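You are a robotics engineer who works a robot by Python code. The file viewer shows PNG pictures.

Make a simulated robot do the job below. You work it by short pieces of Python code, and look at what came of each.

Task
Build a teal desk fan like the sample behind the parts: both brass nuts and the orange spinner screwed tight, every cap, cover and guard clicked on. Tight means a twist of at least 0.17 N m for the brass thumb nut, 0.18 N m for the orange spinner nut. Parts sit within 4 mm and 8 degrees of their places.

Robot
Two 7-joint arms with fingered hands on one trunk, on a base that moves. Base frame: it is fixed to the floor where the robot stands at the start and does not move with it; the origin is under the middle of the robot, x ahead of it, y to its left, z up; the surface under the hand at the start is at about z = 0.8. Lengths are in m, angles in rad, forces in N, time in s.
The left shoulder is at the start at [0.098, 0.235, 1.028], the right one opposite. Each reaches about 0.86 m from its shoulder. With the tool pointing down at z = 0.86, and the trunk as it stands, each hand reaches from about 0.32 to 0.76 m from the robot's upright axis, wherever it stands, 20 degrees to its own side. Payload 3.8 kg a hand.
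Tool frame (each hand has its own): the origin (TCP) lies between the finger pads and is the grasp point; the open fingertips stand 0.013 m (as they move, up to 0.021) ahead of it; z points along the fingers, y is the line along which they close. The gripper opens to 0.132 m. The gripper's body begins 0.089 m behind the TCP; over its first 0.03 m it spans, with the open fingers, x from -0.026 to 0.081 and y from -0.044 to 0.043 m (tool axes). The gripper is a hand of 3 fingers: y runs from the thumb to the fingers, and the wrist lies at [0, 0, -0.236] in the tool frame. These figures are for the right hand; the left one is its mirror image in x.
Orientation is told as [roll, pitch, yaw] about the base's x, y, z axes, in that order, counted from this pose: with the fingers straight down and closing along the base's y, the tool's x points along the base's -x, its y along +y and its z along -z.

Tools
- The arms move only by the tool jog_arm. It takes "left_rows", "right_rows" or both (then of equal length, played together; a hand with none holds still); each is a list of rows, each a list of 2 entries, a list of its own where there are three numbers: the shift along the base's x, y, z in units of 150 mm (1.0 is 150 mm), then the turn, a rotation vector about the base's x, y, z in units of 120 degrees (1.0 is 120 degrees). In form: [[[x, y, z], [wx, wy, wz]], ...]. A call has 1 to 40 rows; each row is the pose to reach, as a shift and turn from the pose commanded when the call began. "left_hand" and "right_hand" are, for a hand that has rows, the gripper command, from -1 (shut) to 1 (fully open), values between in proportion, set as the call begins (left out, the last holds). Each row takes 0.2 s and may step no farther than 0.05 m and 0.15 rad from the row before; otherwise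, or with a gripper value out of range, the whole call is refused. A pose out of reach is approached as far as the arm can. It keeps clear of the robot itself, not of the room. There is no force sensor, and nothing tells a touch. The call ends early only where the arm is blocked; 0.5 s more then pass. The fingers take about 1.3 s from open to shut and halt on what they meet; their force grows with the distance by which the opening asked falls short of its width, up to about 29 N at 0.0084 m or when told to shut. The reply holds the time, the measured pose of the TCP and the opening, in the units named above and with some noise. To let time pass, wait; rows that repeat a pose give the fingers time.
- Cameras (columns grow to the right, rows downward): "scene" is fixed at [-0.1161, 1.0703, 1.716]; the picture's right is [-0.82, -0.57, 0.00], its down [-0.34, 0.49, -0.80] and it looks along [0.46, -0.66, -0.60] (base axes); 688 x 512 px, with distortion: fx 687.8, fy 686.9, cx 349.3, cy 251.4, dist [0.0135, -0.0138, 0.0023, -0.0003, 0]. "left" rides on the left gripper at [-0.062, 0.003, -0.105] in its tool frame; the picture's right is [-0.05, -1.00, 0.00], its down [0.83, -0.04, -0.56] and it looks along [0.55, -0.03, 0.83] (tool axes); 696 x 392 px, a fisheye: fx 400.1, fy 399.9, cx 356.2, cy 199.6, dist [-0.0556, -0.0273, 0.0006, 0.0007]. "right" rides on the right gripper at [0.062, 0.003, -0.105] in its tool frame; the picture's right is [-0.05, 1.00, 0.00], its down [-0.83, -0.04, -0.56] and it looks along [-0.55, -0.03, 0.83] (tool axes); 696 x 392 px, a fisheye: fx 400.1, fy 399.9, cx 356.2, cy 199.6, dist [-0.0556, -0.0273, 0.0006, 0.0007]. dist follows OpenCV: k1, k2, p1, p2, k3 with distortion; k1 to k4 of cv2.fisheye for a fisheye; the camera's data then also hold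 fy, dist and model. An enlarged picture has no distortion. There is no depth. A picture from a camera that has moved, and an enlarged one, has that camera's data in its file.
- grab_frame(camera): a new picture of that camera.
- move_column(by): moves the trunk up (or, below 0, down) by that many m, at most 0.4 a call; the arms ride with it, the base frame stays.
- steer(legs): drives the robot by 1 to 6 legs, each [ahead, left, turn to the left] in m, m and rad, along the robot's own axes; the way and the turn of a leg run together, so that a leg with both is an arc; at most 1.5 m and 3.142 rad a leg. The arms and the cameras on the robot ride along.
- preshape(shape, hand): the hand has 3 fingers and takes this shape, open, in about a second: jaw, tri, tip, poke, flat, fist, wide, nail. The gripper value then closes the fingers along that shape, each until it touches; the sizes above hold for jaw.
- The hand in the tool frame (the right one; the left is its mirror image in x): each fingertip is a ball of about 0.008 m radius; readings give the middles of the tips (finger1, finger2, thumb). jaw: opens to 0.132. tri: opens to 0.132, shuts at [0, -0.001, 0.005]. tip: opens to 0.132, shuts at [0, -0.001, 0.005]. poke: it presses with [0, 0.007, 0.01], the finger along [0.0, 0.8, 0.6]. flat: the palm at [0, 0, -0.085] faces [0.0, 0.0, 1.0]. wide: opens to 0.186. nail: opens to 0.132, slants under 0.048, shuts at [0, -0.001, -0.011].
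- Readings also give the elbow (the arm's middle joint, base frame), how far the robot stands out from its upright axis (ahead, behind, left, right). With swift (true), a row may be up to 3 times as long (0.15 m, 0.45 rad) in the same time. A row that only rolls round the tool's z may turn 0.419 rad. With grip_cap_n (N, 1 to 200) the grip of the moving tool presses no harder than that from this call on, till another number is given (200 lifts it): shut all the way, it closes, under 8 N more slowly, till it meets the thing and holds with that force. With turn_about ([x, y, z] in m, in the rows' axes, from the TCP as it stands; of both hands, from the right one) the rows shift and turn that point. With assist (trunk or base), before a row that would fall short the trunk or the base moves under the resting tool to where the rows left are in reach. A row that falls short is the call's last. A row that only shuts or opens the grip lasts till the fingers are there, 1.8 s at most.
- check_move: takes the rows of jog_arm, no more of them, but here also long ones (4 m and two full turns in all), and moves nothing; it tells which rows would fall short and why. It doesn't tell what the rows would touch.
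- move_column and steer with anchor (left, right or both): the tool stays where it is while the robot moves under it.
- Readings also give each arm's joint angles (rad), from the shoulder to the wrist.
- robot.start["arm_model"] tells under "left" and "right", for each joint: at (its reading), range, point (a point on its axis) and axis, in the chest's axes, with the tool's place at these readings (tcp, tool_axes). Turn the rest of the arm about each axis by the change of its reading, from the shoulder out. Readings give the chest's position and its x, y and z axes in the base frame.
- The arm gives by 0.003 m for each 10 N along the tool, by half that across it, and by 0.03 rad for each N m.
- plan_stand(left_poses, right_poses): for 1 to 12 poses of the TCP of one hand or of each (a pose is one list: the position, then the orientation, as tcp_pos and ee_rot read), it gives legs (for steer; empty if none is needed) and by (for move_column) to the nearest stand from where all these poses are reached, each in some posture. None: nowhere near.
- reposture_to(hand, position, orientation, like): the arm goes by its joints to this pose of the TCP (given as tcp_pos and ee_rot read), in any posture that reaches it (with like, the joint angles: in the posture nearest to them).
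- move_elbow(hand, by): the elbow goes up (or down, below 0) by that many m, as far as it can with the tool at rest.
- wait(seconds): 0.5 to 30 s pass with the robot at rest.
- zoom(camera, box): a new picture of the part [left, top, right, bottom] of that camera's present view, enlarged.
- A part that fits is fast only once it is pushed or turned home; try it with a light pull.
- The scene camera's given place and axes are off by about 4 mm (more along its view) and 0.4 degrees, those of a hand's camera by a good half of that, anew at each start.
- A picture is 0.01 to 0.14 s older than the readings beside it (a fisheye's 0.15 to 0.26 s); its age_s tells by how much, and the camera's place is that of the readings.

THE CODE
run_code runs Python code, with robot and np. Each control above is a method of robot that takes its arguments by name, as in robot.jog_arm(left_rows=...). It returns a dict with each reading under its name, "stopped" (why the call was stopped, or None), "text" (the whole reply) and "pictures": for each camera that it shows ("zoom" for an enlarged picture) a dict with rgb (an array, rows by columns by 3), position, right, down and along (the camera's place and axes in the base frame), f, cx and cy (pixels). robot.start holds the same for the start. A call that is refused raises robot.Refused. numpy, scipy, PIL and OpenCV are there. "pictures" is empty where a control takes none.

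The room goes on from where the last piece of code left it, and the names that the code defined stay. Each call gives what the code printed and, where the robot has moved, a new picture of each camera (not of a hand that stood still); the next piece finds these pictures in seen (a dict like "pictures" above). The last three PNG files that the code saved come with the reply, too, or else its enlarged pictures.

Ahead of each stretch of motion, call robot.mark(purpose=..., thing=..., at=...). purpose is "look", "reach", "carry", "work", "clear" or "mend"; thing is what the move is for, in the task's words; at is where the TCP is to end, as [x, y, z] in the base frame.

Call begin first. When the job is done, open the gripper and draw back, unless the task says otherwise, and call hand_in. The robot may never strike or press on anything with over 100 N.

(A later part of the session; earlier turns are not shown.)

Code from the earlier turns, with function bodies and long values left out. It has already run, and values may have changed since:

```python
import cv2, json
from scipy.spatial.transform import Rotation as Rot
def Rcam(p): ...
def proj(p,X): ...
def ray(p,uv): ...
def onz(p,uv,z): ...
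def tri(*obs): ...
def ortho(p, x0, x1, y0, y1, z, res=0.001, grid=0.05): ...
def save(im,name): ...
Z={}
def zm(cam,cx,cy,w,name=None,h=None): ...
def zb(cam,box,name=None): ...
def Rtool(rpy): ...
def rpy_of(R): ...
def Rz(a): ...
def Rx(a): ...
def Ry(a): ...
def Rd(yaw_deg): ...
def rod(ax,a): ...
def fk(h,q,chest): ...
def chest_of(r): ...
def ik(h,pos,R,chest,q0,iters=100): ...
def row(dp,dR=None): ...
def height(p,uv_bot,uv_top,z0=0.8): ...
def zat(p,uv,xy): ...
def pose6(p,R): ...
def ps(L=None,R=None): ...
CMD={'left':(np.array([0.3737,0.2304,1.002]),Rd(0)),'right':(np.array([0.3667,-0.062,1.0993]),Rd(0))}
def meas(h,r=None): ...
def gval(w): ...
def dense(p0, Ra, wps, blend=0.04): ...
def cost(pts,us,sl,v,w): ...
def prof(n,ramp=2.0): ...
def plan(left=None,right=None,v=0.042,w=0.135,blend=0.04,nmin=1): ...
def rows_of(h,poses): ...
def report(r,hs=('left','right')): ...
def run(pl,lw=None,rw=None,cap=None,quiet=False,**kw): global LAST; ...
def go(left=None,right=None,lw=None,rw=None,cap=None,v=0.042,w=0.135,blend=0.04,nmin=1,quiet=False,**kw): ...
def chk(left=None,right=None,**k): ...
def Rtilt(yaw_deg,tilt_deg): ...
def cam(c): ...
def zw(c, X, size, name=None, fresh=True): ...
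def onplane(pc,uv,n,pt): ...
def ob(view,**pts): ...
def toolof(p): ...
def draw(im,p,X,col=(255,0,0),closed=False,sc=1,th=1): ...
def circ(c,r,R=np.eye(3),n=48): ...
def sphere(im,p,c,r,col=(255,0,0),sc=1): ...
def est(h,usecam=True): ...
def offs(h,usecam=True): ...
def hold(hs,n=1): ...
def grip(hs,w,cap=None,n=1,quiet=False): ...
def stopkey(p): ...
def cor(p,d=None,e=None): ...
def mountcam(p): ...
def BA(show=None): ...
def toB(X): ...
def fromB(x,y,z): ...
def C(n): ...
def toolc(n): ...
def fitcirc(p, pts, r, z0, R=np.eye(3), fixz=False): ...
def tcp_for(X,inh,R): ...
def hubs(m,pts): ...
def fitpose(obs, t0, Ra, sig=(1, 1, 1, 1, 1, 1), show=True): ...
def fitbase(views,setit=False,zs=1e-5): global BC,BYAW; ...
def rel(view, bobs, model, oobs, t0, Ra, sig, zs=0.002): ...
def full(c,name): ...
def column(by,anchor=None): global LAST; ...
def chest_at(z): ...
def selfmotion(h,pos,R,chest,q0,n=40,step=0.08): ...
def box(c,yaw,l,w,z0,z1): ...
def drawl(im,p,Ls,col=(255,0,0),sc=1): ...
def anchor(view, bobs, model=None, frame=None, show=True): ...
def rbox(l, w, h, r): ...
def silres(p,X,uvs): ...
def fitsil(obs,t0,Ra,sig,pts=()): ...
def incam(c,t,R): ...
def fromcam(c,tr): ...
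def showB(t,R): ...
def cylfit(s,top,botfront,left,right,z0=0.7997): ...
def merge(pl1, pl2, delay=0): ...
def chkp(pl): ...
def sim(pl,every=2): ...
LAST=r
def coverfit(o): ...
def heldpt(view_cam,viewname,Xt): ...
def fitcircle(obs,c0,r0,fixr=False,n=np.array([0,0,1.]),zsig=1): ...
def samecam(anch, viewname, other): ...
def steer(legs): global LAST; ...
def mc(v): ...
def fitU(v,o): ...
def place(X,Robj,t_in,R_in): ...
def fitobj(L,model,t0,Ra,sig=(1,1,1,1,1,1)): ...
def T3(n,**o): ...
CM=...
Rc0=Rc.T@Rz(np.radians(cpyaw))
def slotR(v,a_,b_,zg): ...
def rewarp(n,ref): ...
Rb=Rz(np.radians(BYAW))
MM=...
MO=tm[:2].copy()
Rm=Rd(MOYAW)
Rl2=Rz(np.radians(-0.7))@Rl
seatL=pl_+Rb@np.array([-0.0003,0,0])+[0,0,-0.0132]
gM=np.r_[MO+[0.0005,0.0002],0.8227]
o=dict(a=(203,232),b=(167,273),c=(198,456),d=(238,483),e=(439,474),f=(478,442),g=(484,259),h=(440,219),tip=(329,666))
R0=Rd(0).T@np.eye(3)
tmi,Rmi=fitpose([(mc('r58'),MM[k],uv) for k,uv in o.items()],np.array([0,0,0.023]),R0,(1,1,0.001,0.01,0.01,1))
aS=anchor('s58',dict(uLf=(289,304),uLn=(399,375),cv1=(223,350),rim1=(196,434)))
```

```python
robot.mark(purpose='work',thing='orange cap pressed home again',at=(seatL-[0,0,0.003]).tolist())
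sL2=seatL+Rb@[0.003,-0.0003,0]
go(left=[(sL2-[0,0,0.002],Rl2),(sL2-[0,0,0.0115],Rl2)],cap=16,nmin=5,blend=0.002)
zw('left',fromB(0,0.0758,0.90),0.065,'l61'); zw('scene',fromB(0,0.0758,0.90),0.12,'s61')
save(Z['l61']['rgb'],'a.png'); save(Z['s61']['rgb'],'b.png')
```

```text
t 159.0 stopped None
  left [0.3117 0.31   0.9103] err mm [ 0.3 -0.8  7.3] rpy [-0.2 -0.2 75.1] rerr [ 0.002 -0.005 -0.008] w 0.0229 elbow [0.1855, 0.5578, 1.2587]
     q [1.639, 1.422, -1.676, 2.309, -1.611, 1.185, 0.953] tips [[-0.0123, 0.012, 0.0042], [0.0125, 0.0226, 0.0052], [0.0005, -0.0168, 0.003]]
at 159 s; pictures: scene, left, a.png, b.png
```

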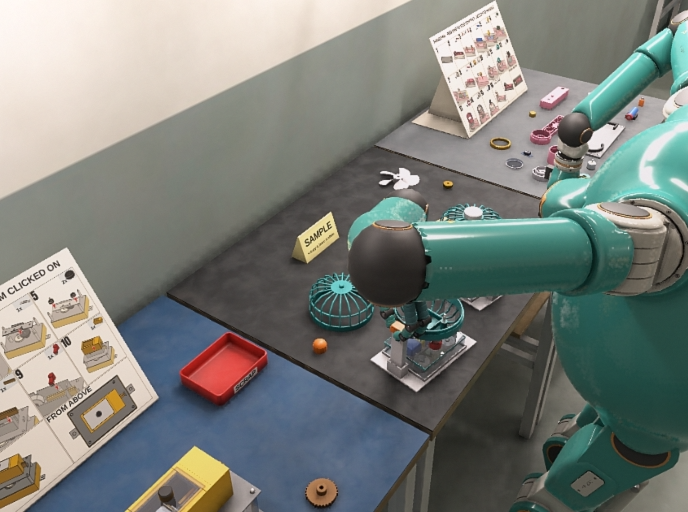

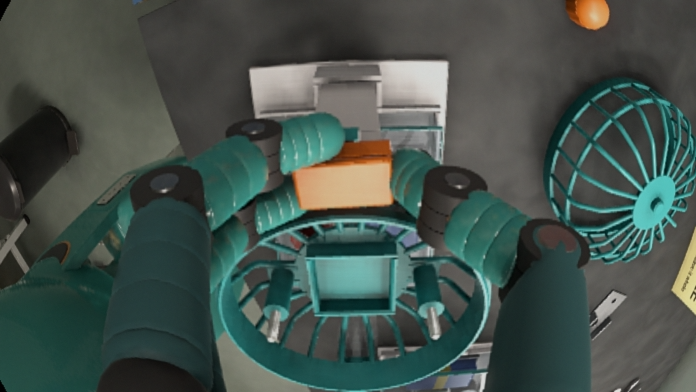

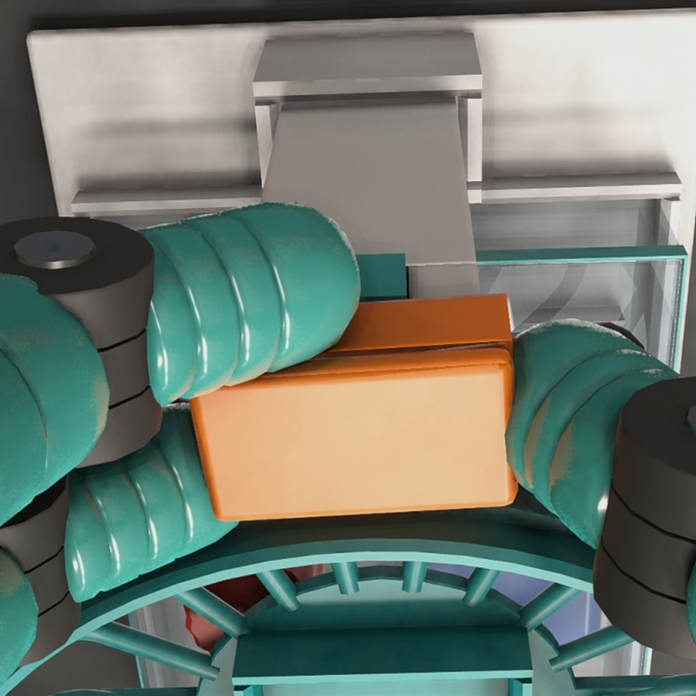

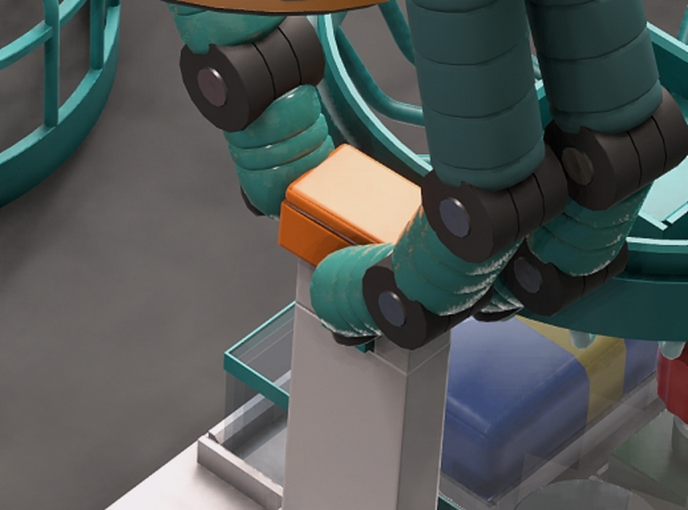

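```python
robot.mark(purpose='work',thing='orange cap, light pull',at=(sL2+[0,0,0.0005]).tolist())
go(left=[(sL2+[0,0,0.0005],Rl2)],cap=12,nmin=3)
zw('left',fromB(0,0.0758,0.90),0.065,'l62'); zw('scene',fromB(0,0.0758,0.90),0.12,'s62')
save(Z['l62']['rgb'],'a.png'); save(Z['s62']['rgb'],'b.png')
```

```text
t 160.1 stopped None
  left [0.3104 0.3106 0.9151] err mm [-1.  -0.2  0.1] rpy [-0.2 -0.4 75.1] rerr [ 0.006 -0.005 -0.008] w 0.0208 elbow [0.1871, 0.5589, 1.2625]
     q [1.648, 1.433, -1.667, 2.321, -1.6, 1.199, 0.956] tips [[-0.0115, 0.0136, 0.0051], [0.0125, 0.0226, 0.0052], [-0.0001, -0.0174, 0.0044]]
at 160 s; pictures: scene, left, a.png, b.png
```

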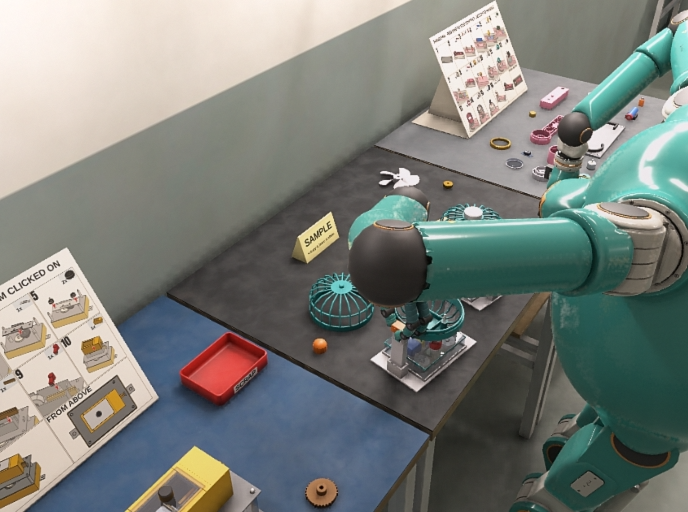

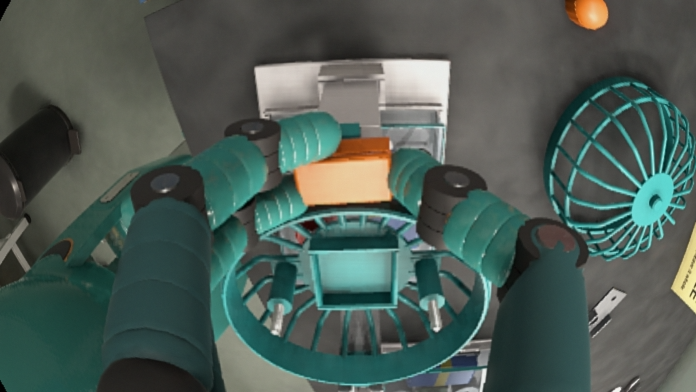

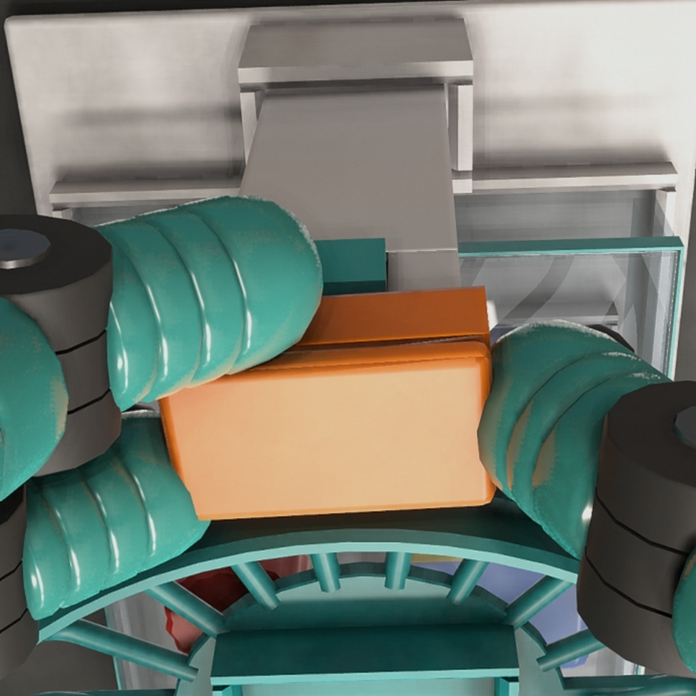

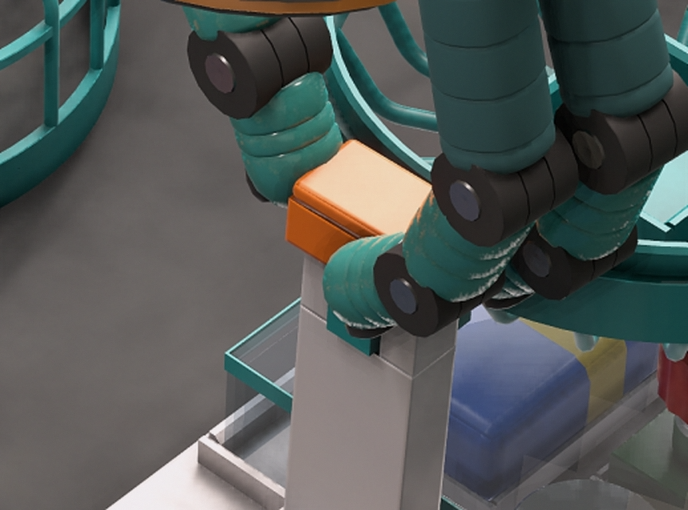

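```python
out=[]
for n,p in Z.items():
    if 'cam' not in p: continue
    for nm,X in(('L',[0.329,0.076,0.895]),('R',[0.329,-0.076,0.895])):
        try:
            d=np.array(X)-p['position']
            if d@p['along']<=0.02: continue
            uv=proj(p,X)[0]; H,W=p['rgb'].shape[:2]
            if 20<uv[0]<W-20 and 20<uv[1]<H-20: out.append((round(p['f']/np.linalg.norm(d)/1000,1),n,nm,uv.round().tolist(),np.round(p['position'],2).tolist()))
        except Exception as e: pass
for o in sorted(out,reverse=True)[:30]: print(o)
```

```text
(np.float64(3.9), 's46_g', 'R', [418.0, 436.0], [-0.12, 1.07, 1.72])
(np.float64(3.9), 's45_g', 'R', [418.0, 436.0], [-0.12, 1.07, 1.72])
(np.float64(3.8), 'l_s1', 'L', [192.0, 561.0], [0.44, 0.23, 1.11])
(np.float64(3.7), 's25_samp', 'L', [245.0, 214.0], [-0.12, 1.07, 1.72])
(np.float64(3.7), 's19_samp', 'L', [245.0, 214.0], [-0.12, 1.07, 1.72])
(np.float64(3.2), 's_sample', 'L', [222.0, 449.0], [-0.12, 1.07, 1.72])
(np.float64(2.9), 's_sample', 'R', [434.0, 223.0], [-0.12, 1.07, 1.72])
(np.float64(2.9), 's_right', 'R', [59.0, 266.0], [-0.12, 1.07, 1.72])
(np.float64(2.8), 'r_samp', 'L', [554.0, 104.0], [0.3, -0.06, 1.21])
(np.float64(2.8), 'l_s3', 'R', [630.0, 322.0], [0.44, 0.23, 1.11])
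(np.float64(2.4), 's44', 'R', [412.0, 317.0], [-0.12, 1.07, 1.72])
(np.float64(2.4), 'r44_samp', 'R', [127.0, 568.0], [0.22, 0.17, 0.98])
(np.float64(2.1), 's55z', 'L', [452.0, 35.0], [-0.12, 1.07, 1.72])
(np.float64(2.1), 'r50', 'L', [500.0, 571.0], [0.31, 0.29, 1.04])
(np.float64(1.6), 'r_base', 'L', [39.0, 224.0], [0.3, -0.06, 1.21])
(np.float64(1.4), 'l0_full', 'L', [576.0, 169.0], [0.44, 0.23, 1.11])
(np.float64(1.2), 'r34_rg', 'R', [490.0, 362.0], [0.38, 0.04, 1.13])
(np.float64(0.5), 's33', 'R', [484.0, 226.0], [-0.12, 1.07, 1.72])
(np.float64(0.5), 's33', 'L', [450.0, 262.0], [-0.12, 1.07, 1.72])
at 160 s; pictures: none, as the robot has not moved
```

```python
save(Z['s25_samp']['rgb'],'a.png'); save(Z['l_s1']['rgb'],'b.png')
zw('right',[0.329,-0.076,0.87],0.16,'r62s'); save(Z['r62s']['rgb'],'c.png')
```

```text
at 160 s; pictures: a.png, b.png, c.png
```

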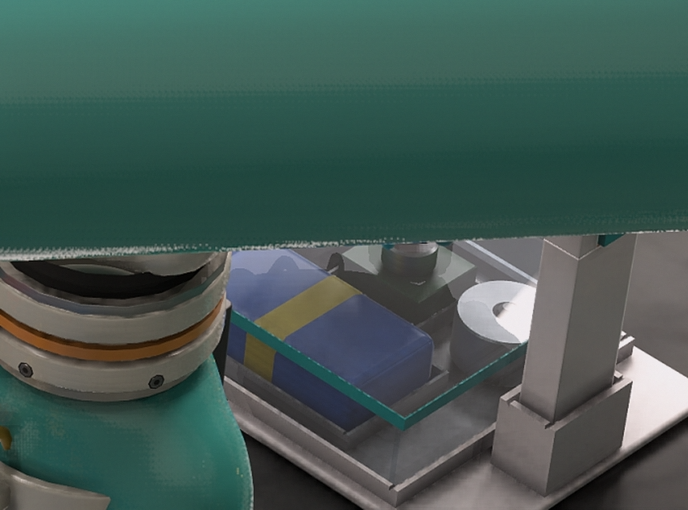

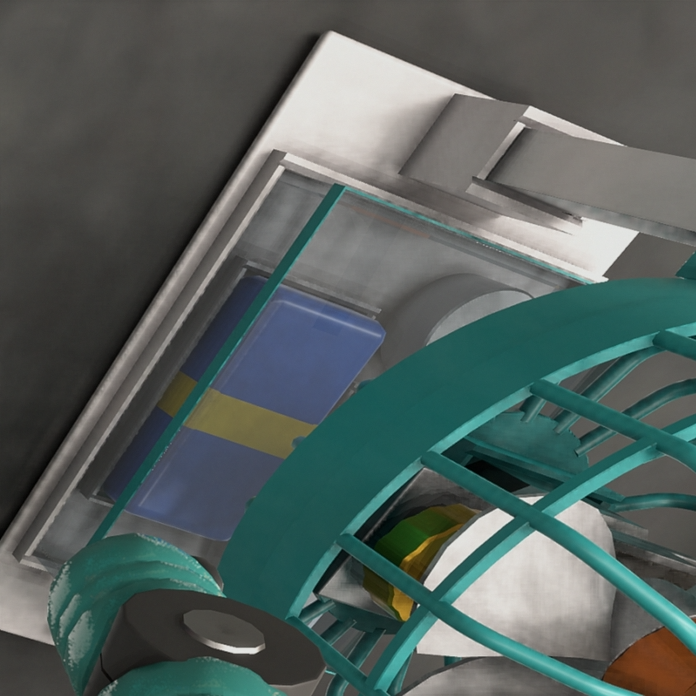

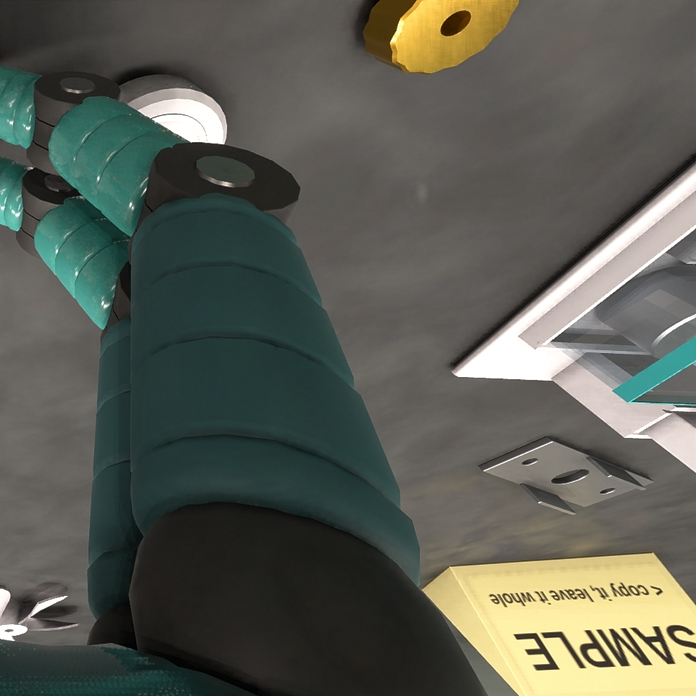

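```python
save(Z['s_sample']['rgb'],'a.png'); save(Z['r_samp']['rgb'],'b.png'); save(Z['r44_samp']['rgb'],'c.png')
print([k for k in Z])
```

```text
['s_sample', 's_right', 's_up', 'l_s1', 'l_s2', 'l_s3', 'r_up1', 'r_blade', 'r_cover', 'l_base', 's_base', 'r_base', 'r_sw', 's_sign', 'r_samp', 'r_mid', 'r0_strap', 'r0_rg', 'r0_w1', 'l0_strap', 's1_hand', 'l1_a', 'l1_b', 'r1_a', 'r1_b', 's1_rh', 'l1_tips', 'r1_tips', 'l0_full', 'r0_full', 'l2_w', 'r2_w', 'r3_a', 'r3_b', 'l3_base', 'r4', 'r5_sw', 'r6_sw', 'r7', 'l7', 'r8', 'l8', 'r9_cover', 'r10_cover', 'r10_full', 'r10_f', 's10', 'l11_w', 's11_bat', 'r11_bat', 'l12', 's12', 's13', 'l13', 's14_bat', 's14_kn', 's14', 'l15', 's15', 'l16', 's16', 'l17', 's17', 'l18', 's18', 'l19', 's19', 'l19_full', 's19_samp', 'l19_samp', 'r19', 'r20', 's20', 'l20', 'r21', 's21', 'l21', 'r22', 's22', 's23', 's24', 's25_samp', 's25_up', 's25', 'l26', 'l27', 's27', 'r27', 'r27_u2', 'l28', 's28', 'r28', 'l29', 's29', 'r29', 'l30', 's30', 's31', 's32', 'l33', 's33', 'r33', 'r33b', 'r34', 'r34_fg', 'r34_rg', 's34', 'r35', 's35', 'l35', 'r36', 's36', 's37', 's38', 'r39', 's39', 'r39_bl', 'r39_rg', 'r40', 'r41', 'r42', 's42', 'l42', 'r43', 's43', 'r44_samp', 's44', 'r45', 's45', 's45_g', 'r45_mo', 'r45_ba', 'r45_cap', 'r46', 's46_g', 'l46_cap', 's46_cap', 'l47', 's47', 'l48', 'l49', 's49', 'r50', 'l50', 's50', 'r50b', 'r50c', 'l50b', 'l51', 'r51b', 's51', 'l52', 'r52b', 's52', 'l53', 'l54', 'l55', 'l55z', 's55z', 'r55', 'l56c', 'l56u', 'r56g', 'r56', 'l57', 's57', 'r57', 'r57c', 'r57b', 'r57n', 'l58', 's58', 'r58', 'l59', 's59', 'r59', 'l60', 's60', 'l61', 's61', 'l62', 's62', 'r62s']
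at 160 s; pictures: a.png, b.png, c.png
```

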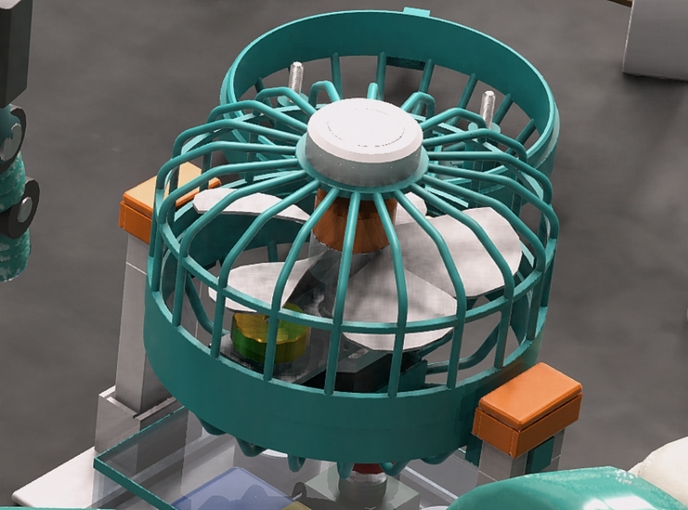

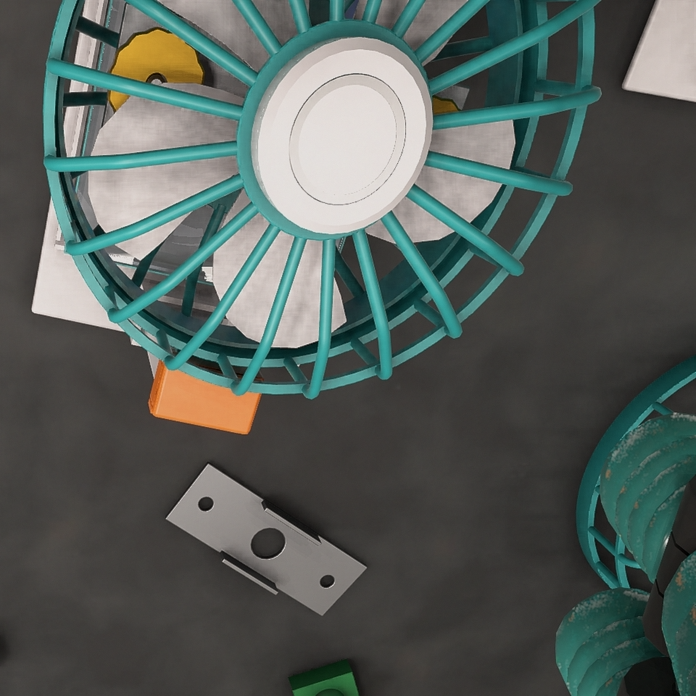

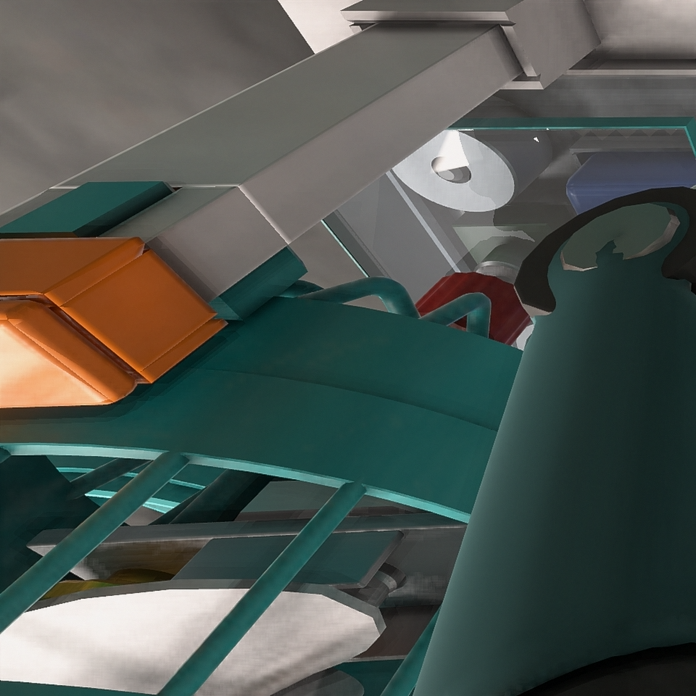

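```python
c=C('r44_samp')
X=onz(c,(239,185),0.8843); Y=onz(c,(288,245),0.8843); W=onz(c,(52,188),0.8843); print(X,Y,W,np.linalg.norm(X-Y),np.linalg.norm(X-W))
u=(X-W)/np.linalg.norm(X-W); v=(X-Y)/np.linalg.norm(X-Y); print(u@v)
ctr=X-0.013*u-0.006*v
print('cap bottom',zat(c,(141,238),ctr+0.0157*u+0.0085*v),zat(c,(226,321),ctr+0.0157*u-0.0085*v), ctr+0.0157*u+0.0085*v)
print('wall top',zat(c,(47,295),ctr+0.0157*u+0.0085*v),zat(c,(149,382),ctr+0.0157*u-0.0085*v))
print('socket',zat(c,(511,12),ctr+0.0168*u+0.0098*v),zat(c,(541,78),ctr+0.0168*u-0.0098*v))
print('trunnion top',zat(c,(88,182),ctr+0.005*u+0.0082*v), 'bottom',zat(c,(166,181),ctr+0.005*u+0.0082*v))
```

```text
[0.2537 0.0319 0.8843] [0.2656 0.0283 0.8843] [0.2474 0.0066 0.8843] 0.012433894088029281 0.026019730990010127
0.04396000931124831
cap bottom [0.2521 0.0352 0.8987] [0.2683 0.0304 0.8983] [0.252  0.0352 0.8843]
wall top [0.2521 0.0352 0.9087] [0.2684 0.0304 0.9086]
socket [0.2516 0.0368 0.8274] [0.2681 0.0305 0.8257]
trunnion top [0.2457 0.024  0.8908] bottom [0.25   0.0248 0.8855]
at 160 s; pictures: none, as the robot has not moved
```

```python
robot.mark(purpose='work',thing='orange cap, light pull',at=(sL2+[0,0,0.004]).tolist())
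go(left=[(sL2+[0,0,0.004]+Rb@[0.001,0,0],Rl2)],cap=12,nmin=1)
zw('left',fromB(0,0.0758,0.90),0.065,'l63'); zw('scene',fromB(0,0.0758,0.90),0.12,'s63')
save(Z['l63']['rgb'],'a.png'); save(Z['s63']['rgb'],'b.png')
```

```text
t 160.7 stopped None
  left [0.3113 0.3108 0.9197] err mm [-1.1  0.2  1.2] rpy [ 0.  -0.3 74.9] rerr [ 0.005 -0.001 -0.01 ] w 0.021 elbow [0.1837, 0.5589, 1.2611]
     q [1.653, 1.435, -1.662, 2.318, -1.587, 1.206, 0.948] tips [[-0.0115, 0.0136, 0.0051], [0.0125, 0.0226, 0.0052], [-0.0001, -0.0174, 0.0044]]
at 161 s; pictures: scene, left, a.png, b.png
```

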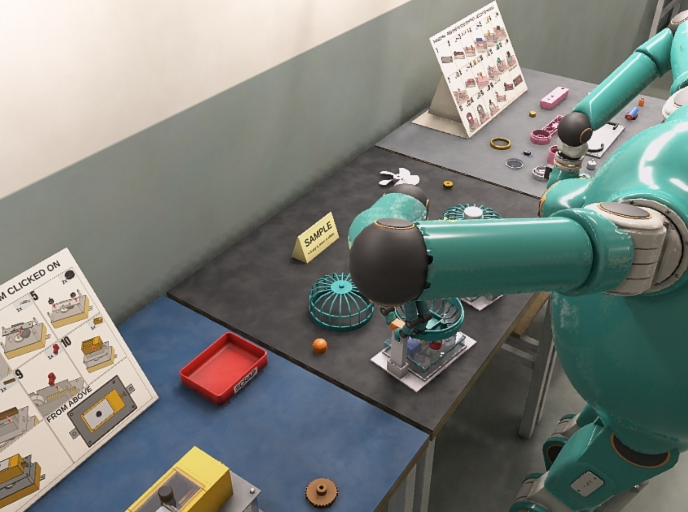

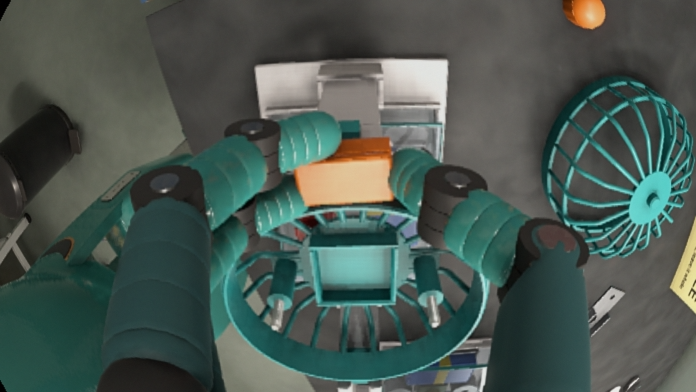

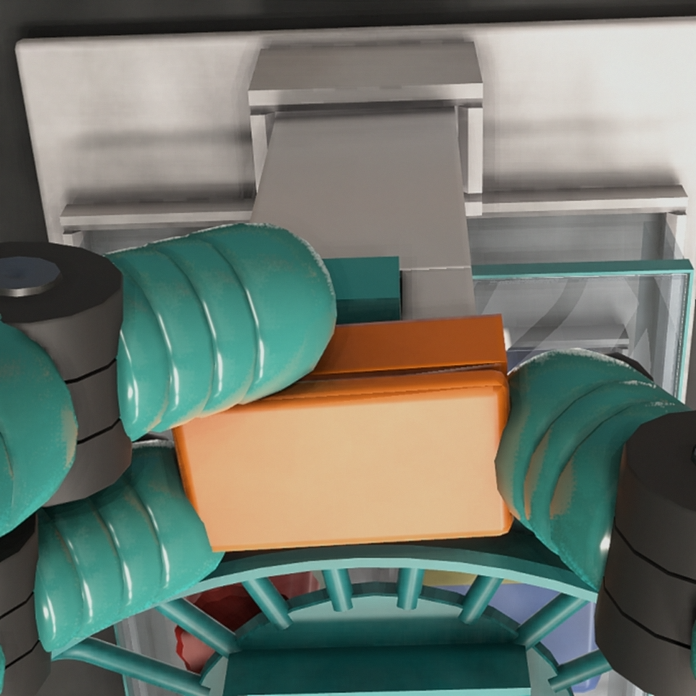

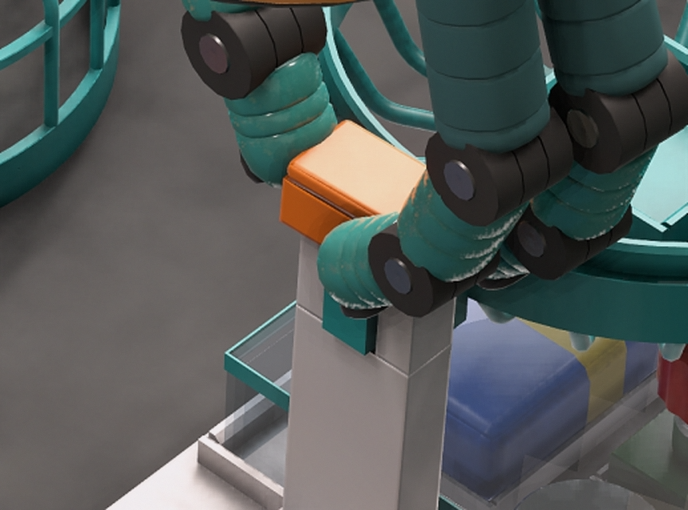

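```python
o=dict(f2=(500,313),k2=(506,364),t2=(497,397),t3=(500,526),t4=(217,543),t1=(188,432))
t,R=fitpose([(mc('l63'),CM[k],uv) for k,uv in o.items()],np.array([0,0,0.0145]),Rc0,(0.003,0.005,0.001,0.1,0.1,0.2))
print(np.round(Rot.from_matrix(R@Rc0.T).as_rotvec(degrees=True),1))
im=Z['l63']['rgb'].copy(); m=mc('l63'); drawl(im,m,[[t+R@np.array(v) for v in L] for L in box(np.zeros(3),0,0.0315,0.017,0,0.0106)])
for k in('finger1','finger2','thumb'):
    pass
print({k:v for k,v in LAST.items() if 'left' in k})
for X in[[-0.0115, 0.0136, 0.0051], [0.0125, 0.0226, 0.0052], [-0.0001, -0.0174, 0.0044]]:
    uv=proj(m,X)[0]; r=m['f']*0.008/np.linalg.norm(np.array(X)-m['position']); cv2.circle(im,(int(uv[0]),int(uv[1])),int(r),(255,255,0),1); print(np.round(R.T@(np.array(X)-t)*1000,1))
save(im,'a.png')
```

```text
fit [0.0035 0.0037 0.0163] rpy [-171.9   -0.4  -99.4] res [-3, -1, 0, 10, 0, -2, 5, -5, 0, 4, -2, -6]
[-1.  -8.  -9.3]
{'left_tcp_pos': [0.3113, 0.3108, 0.9197], 'left_ee_rot': [0.0, -0.005, 1.308], 'left_width': 0.021, 'left_shape': 'jaw', 'left_fingertips': [[-0.0115, 0.0136, 0.0051], [0.0125, 0.0226, 0.0052], [-0.0001, -0.0174, 0.0044]], 'left_joint angles': [1.653, 1.435, -1.662, 2.318, -1.587, 1.206, 0.948], 'left_elbow': [0.1837, 0.5589, 1.2611], "left joints allow a turn about the tool's z of": [3.84, -1.92], 'trunk travel left (down, up)': [-0.475, 0.007]}
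[-7.4 17.8  8.7]
[-20.2  -4.2  11.7]
[21.3  1.8 11.9]
at 161 s; pictures: a.png
```

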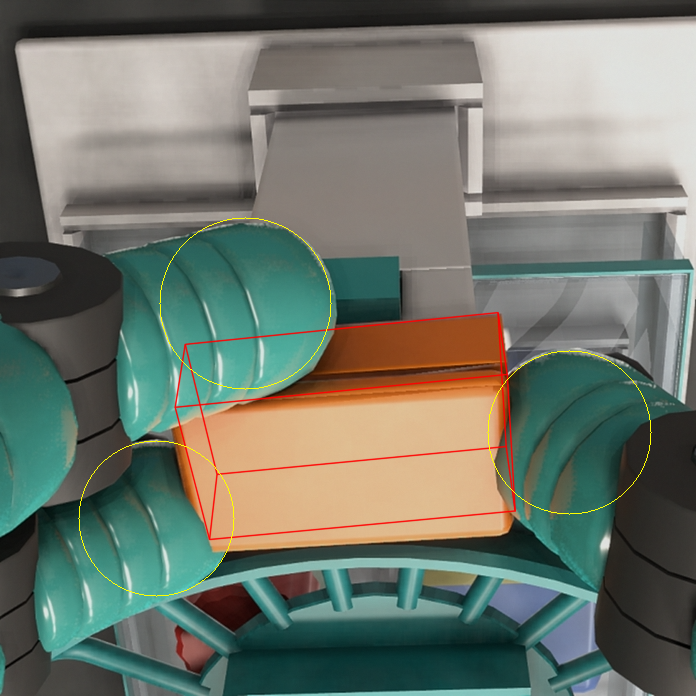

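```python
robot.mark(purpose='mend',thing='orange cap: let it settle on the upright, then press from above',at=fromB(-0.0012,0.0758,0.929).tolist())
p,R=CMD['left']
go(left=[(p-[0,0,0.0062],R)],nmin=1,quiet=True)
p,R=CMD['left']; RL=Rd(79.9)
topL=fromB(-0.0012,0.0758,0.929)
pl=plan(left=[(p+[0,0,0.010],R),(topL,RL)],blend=0.003,nmin=3); pl['left']=[CMD['left']]*2+pl['left']
run(pl,lw=0.044,cap=29)
zw('left',fromB(0,0.0758,0.90),0.065,'l64'); zw('scene',fromB(0,0.0758,0.90),0.12,'s64')
save(Z['l64']['rgb'],'a.png'); save(Z['s64']['rgb'],'b.png')
```

```text
t 163.5 stopped None
  left [0.3076 0.3095 0.9314] err mm [ 0.3 -1.2  2.4] rpy [-0.1 -0.2 79.5] rerr [ 0.003 -0.003 -0.007] w 0.044 elbow [0.1826, 0.5608, 1.2725]
     q [1.703, 1.454, -1.674, 2.34, -1.555, 1.215, 1.033] tips [[-0.0126, 0.0302, 0.0049], [0.0116, 0.0299, 0.0051], [-0.0006, -0.0311, 0.0043]]
at 164 s; pictures: scene, left, a.png, b.png
```

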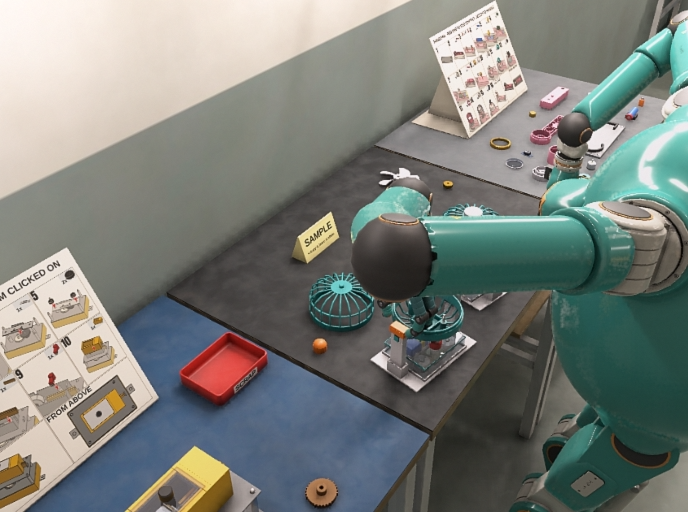

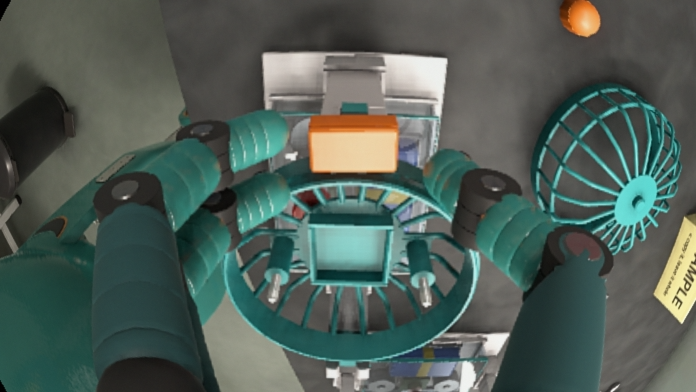

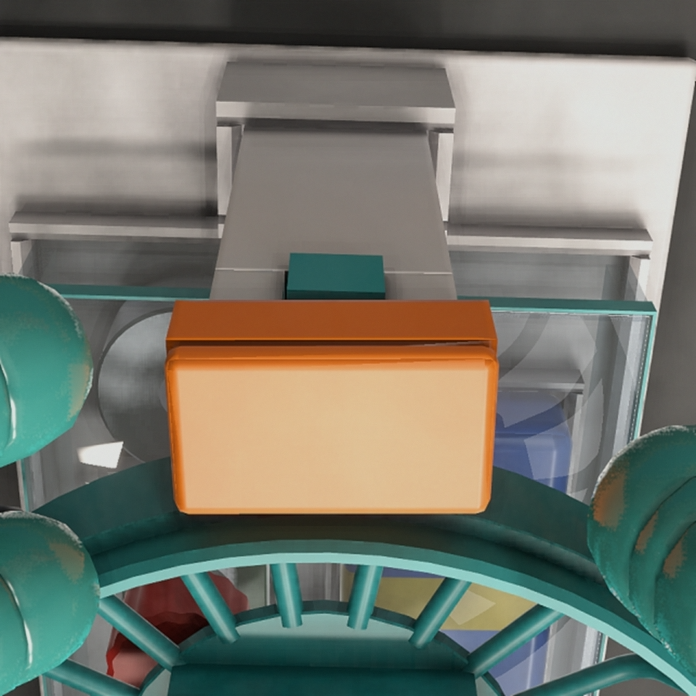

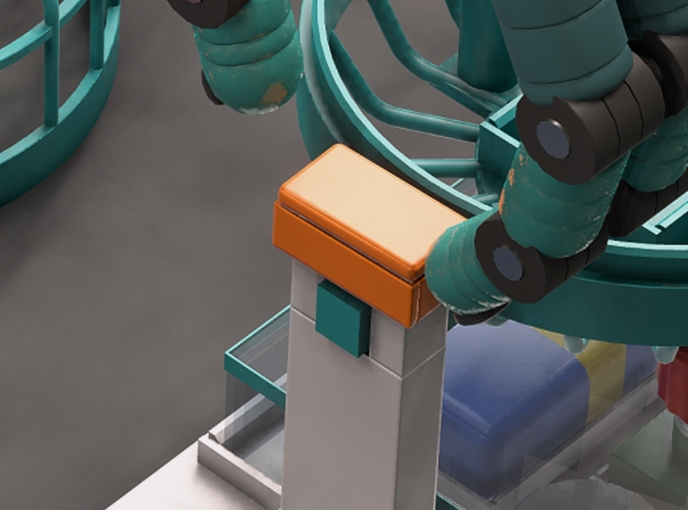

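```python
o=dict(f1=(172,299),f2=(490,300),k1=(165,341),k2=(497,342),t1=(177,368),t2=(488,369),t3=(480,505),t4=(186,506))
t,R=fitpose([(mc('l64'),CM[k],uv) for k,uv in o.items()],np.array([0,0,0.9305-0.8988]),Rc0,(0.005,0.005,0.0007,0.01,0.01,0.2))
print(np.round(Rot.from_matrix(R@Rc0.T).as_rotvec(degrees=True),1)); print(est('left')[0], CMD['left'][0])
```

```text
fit [-0.0006  0.0012  0.0297] rpy [-177.8   -0.5  -93. ] res [3, 1, -2, 0, 0, 5, 1, 4, -1, -5, 0, -6, -2, 1, -1, 0]
[-0.5 -2.2 -3. ]
[0.3077 0.309  0.9306] [0.3073 0.3107 0.929 ]
at 164 s; pictures: none, as the robot has not moved
```

```python
pr=topL+Rb@[-0.0005,0.0003,0]
robot.mark(purpose='work',thing='orange cap pressed home from above',at=[pr[0],pr[1],0.921])
rows=[(np.r_[pr[:2],z],RL) for z in(0.9285,0.9275,0.926,0.923,0.919,0.915,0.9125,0.9125)]
run({'left':rows},lw=0.0,cap=29)
zw('left',fromB(0,0.0758,0.90),0.065,'l65'); zw('scene',fromB(0,0.0758,0.90),0.12,'s65')
save(Z['l65']['rgb'],'a.png'); save(Z['s65']['rgb'],'b.png')
```

```text
t 166.7 stopped None
  left [0.3083 0.3087 0.9231] err mm [ 1.4 -2.3 10.6] rpy [-0.5 -0.3 79.6] rerr [ 0.003 -0.01  -0.006] w 0.0001 elbow [0.185, 0.5595, 1.2664]
     q [1.679, 1.445, -1.677, 2.335, -1.585, 1.201, 1.038] tips [[-0.0117, -0.0015, 0.0017], [0.0114, -0.0002, 0.0016], [-0.0006, 0.0017, -0.0006]]
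at 167 s; pictures: scene, left, a.png, b.png
```

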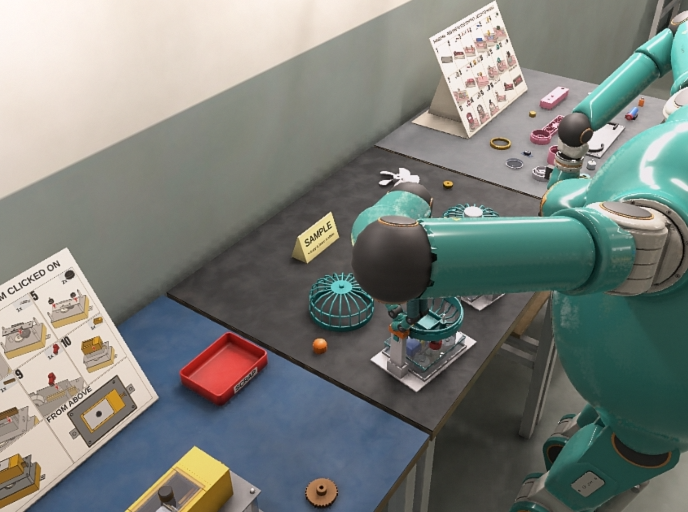

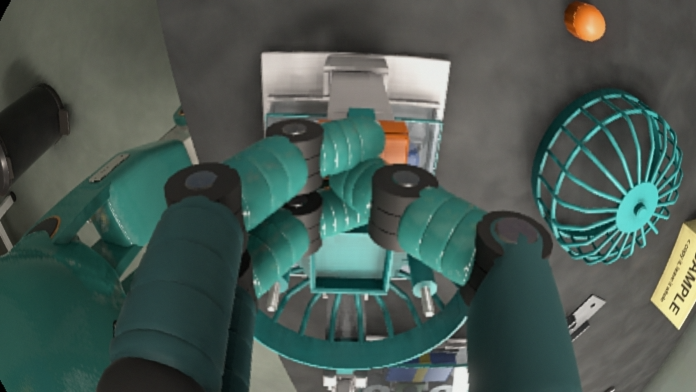

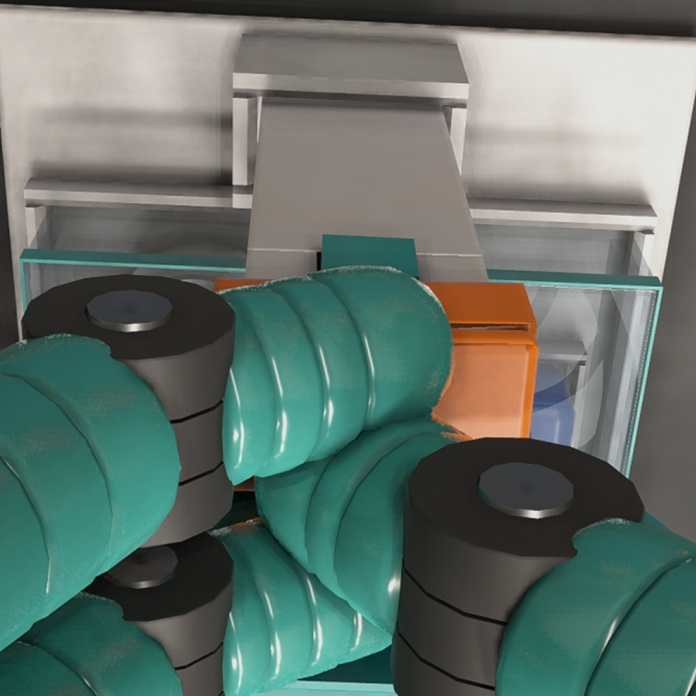

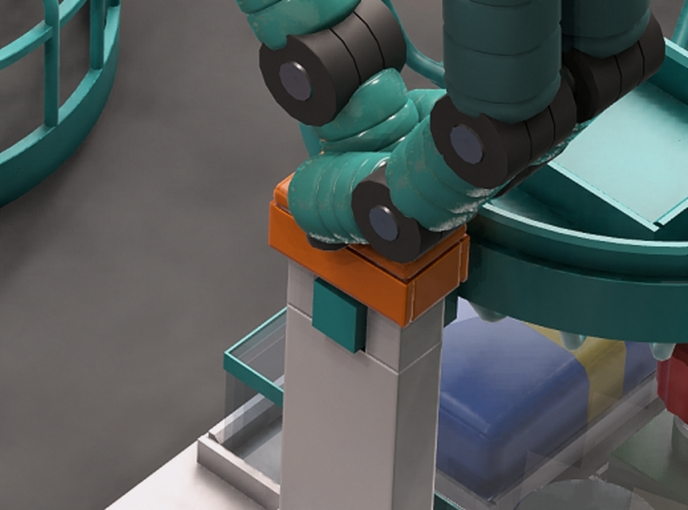

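```python
gp=fromB(-0.0003,0.0763,0.912)
robot.mark(purpose='reach',thing='orange cap, for the light pull',at=gp.tolist())
rows=[(np.r_[pr[:2],0.928],RL),(np.r_[pr[:2],0.9295],RL),(np.r_[pr[:2],0.929],RL),(np.r_[gp[:2],0.925],RL),(np.r_[gp[:2],0.917],RL),(gp,RL)]
run({'left':rows},lw=0.044,cap=29)
zw('left',fromB(0,0.0758,0.90),0.065,'l66'); zw('scene',fromB(0,0.0758,0.90),0.12,'s66')
save(Z['l66']['rgb'],'a.png'); save(Z['s66']['rgb'],'b.png')
```

```text
t 168.3 stopped None
  left [0.3072 0.3117 0.9135] err mm [-1.1  0.7  1.5] rpy [-0.2 -0.3 79.5] rerr [ 0.004 -0.005 -0.007] w 0.043 elbow [0.1826, 0.5613, 1.2626]
     q [1.653, 1.436, -1.677, 2.332, -1.606, 1.194, 1.044] tips [[-0.0123, 0.0295, 0.005], [0.0122, 0.0302, 0.0049], [-0.0005, -0.0311, 0.0039]]
at 168 s; pictures: scene, left, a.png, b.png
```

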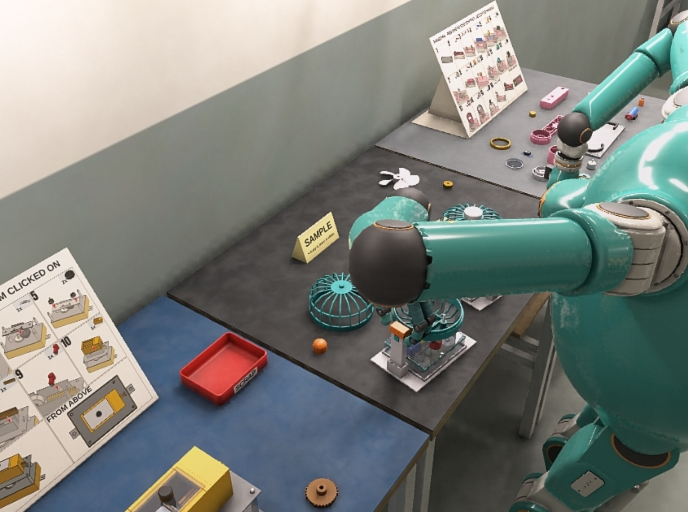

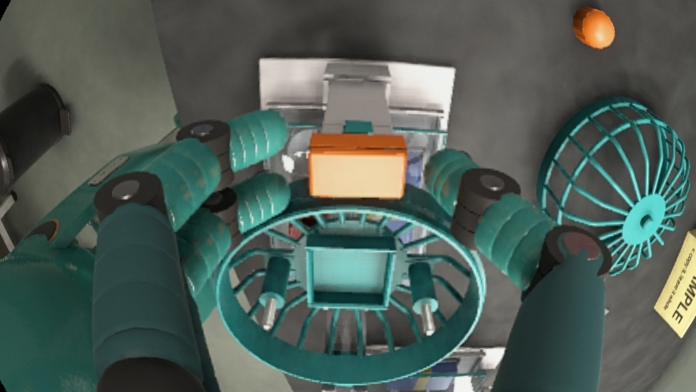

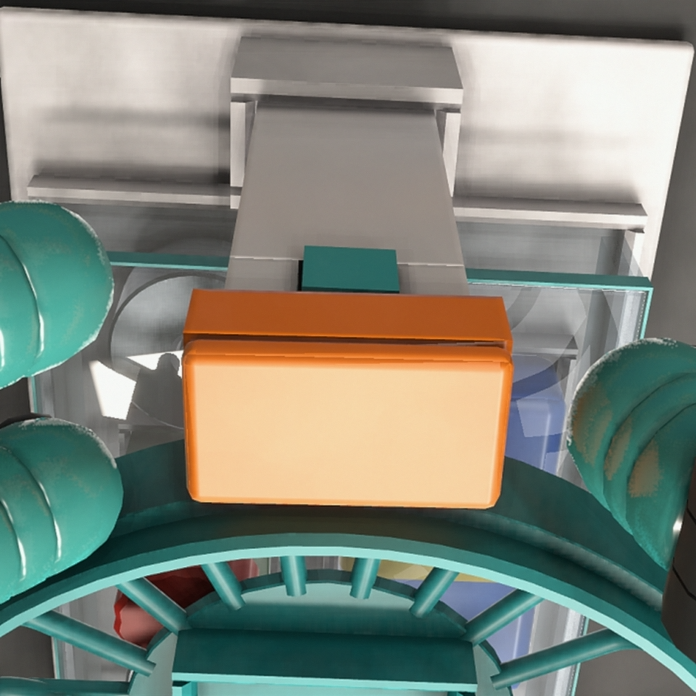

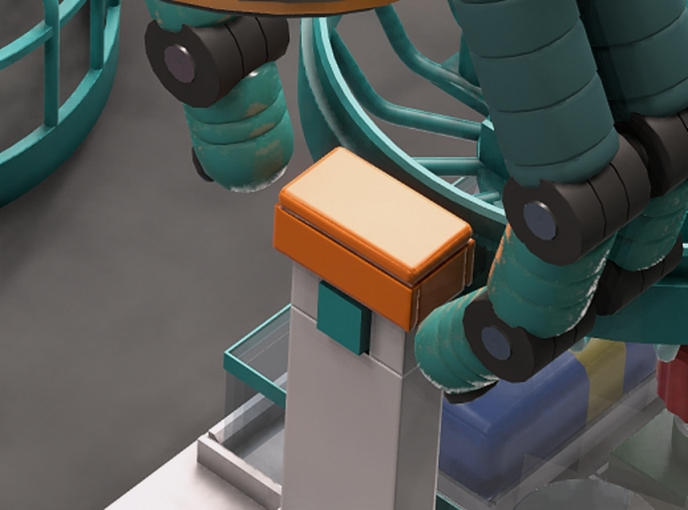

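```python
o=dict(f1=(191,288),f2=(503,298),k1=(182,332),k2=(513,342),t1=(193,360),t2=(504,369),t3=(488,501),t4=(199,494))
t,R=fitpose([(mc('l66'),CM[k],uv) for k,uv in o.items()],np.array([0,0,0.9135-0.8975]),Rc0,(0.005,0.005,0.0005,0.01,0.01,0.2))
robot.mark(purpose='work',thing='orange cap, light pull',at=(gp+[0,0,0.003]).tolist())
grip(['left'],0.0,cap=8,n=2)
zw('scene',fromB(0,0.0758,0.90),0.12,'s67a')
go(left=[(gp+[0,0,0.0035],RL)],nmin=2)
zw('left',fromB(0,0.0758,0.90),0.065,'l67'); zw('scene',fromB(0,0.0758,0.90),0.12,'s67')
save(Z['s67a']['rgb'],'a.png'); save(Z['s67']['rgb'],'b.png'); save(Z['l67']['rgb'],'c.png')
```

```text
fit [ 0.0009 -0.0002  0.0151] rpy [-178.8   -0.2  -91.3] res [2, 1, -1, 0, 1, 5, 1, 5, 0, -5, 0, -5, 0, 0, -2, -1]
t 169.7 stopped None
  left [0.3074 0.3119 0.9131] err mm [-0.9  0.9  1.1] rpy [-0.2 -0.3 79.5] rerr [ 0.004 -0.005 -0.007] w 0.0255 elbow [0.1826, 0.5613, 1.2626]
     q [1.653, 1.436, -1.679, 2.33, -1.606, 1.194, 1.042] tips [[-0.0121, 0.0222, 0.0048], [0.0124, 0.0229, 0.0059], [-0.0008, -0.0211, 0.0041]]
t 170.3 stopped None
  left [0.3075 0.3113 0.9145] err mm [-0.8  0.3 -1. ] rpy [-0.2 -0.2 79.4] rerr [ 0.002 -0.004 -0.009] w 0.0254 elbow [0.1826, 0.5613, 1.2626]
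     q [1.656, 1.438, -1.676, 2.332, -1.602, 1.196, 1.04] tips [[-0.0121, 0.0222, 0.0048], [0.0124, 0.0229, 0.0059], [-0.0008, -0.0211, 0.0041]]
at 170 s; pictures: scene, left, a.png, b.png, c.png
```

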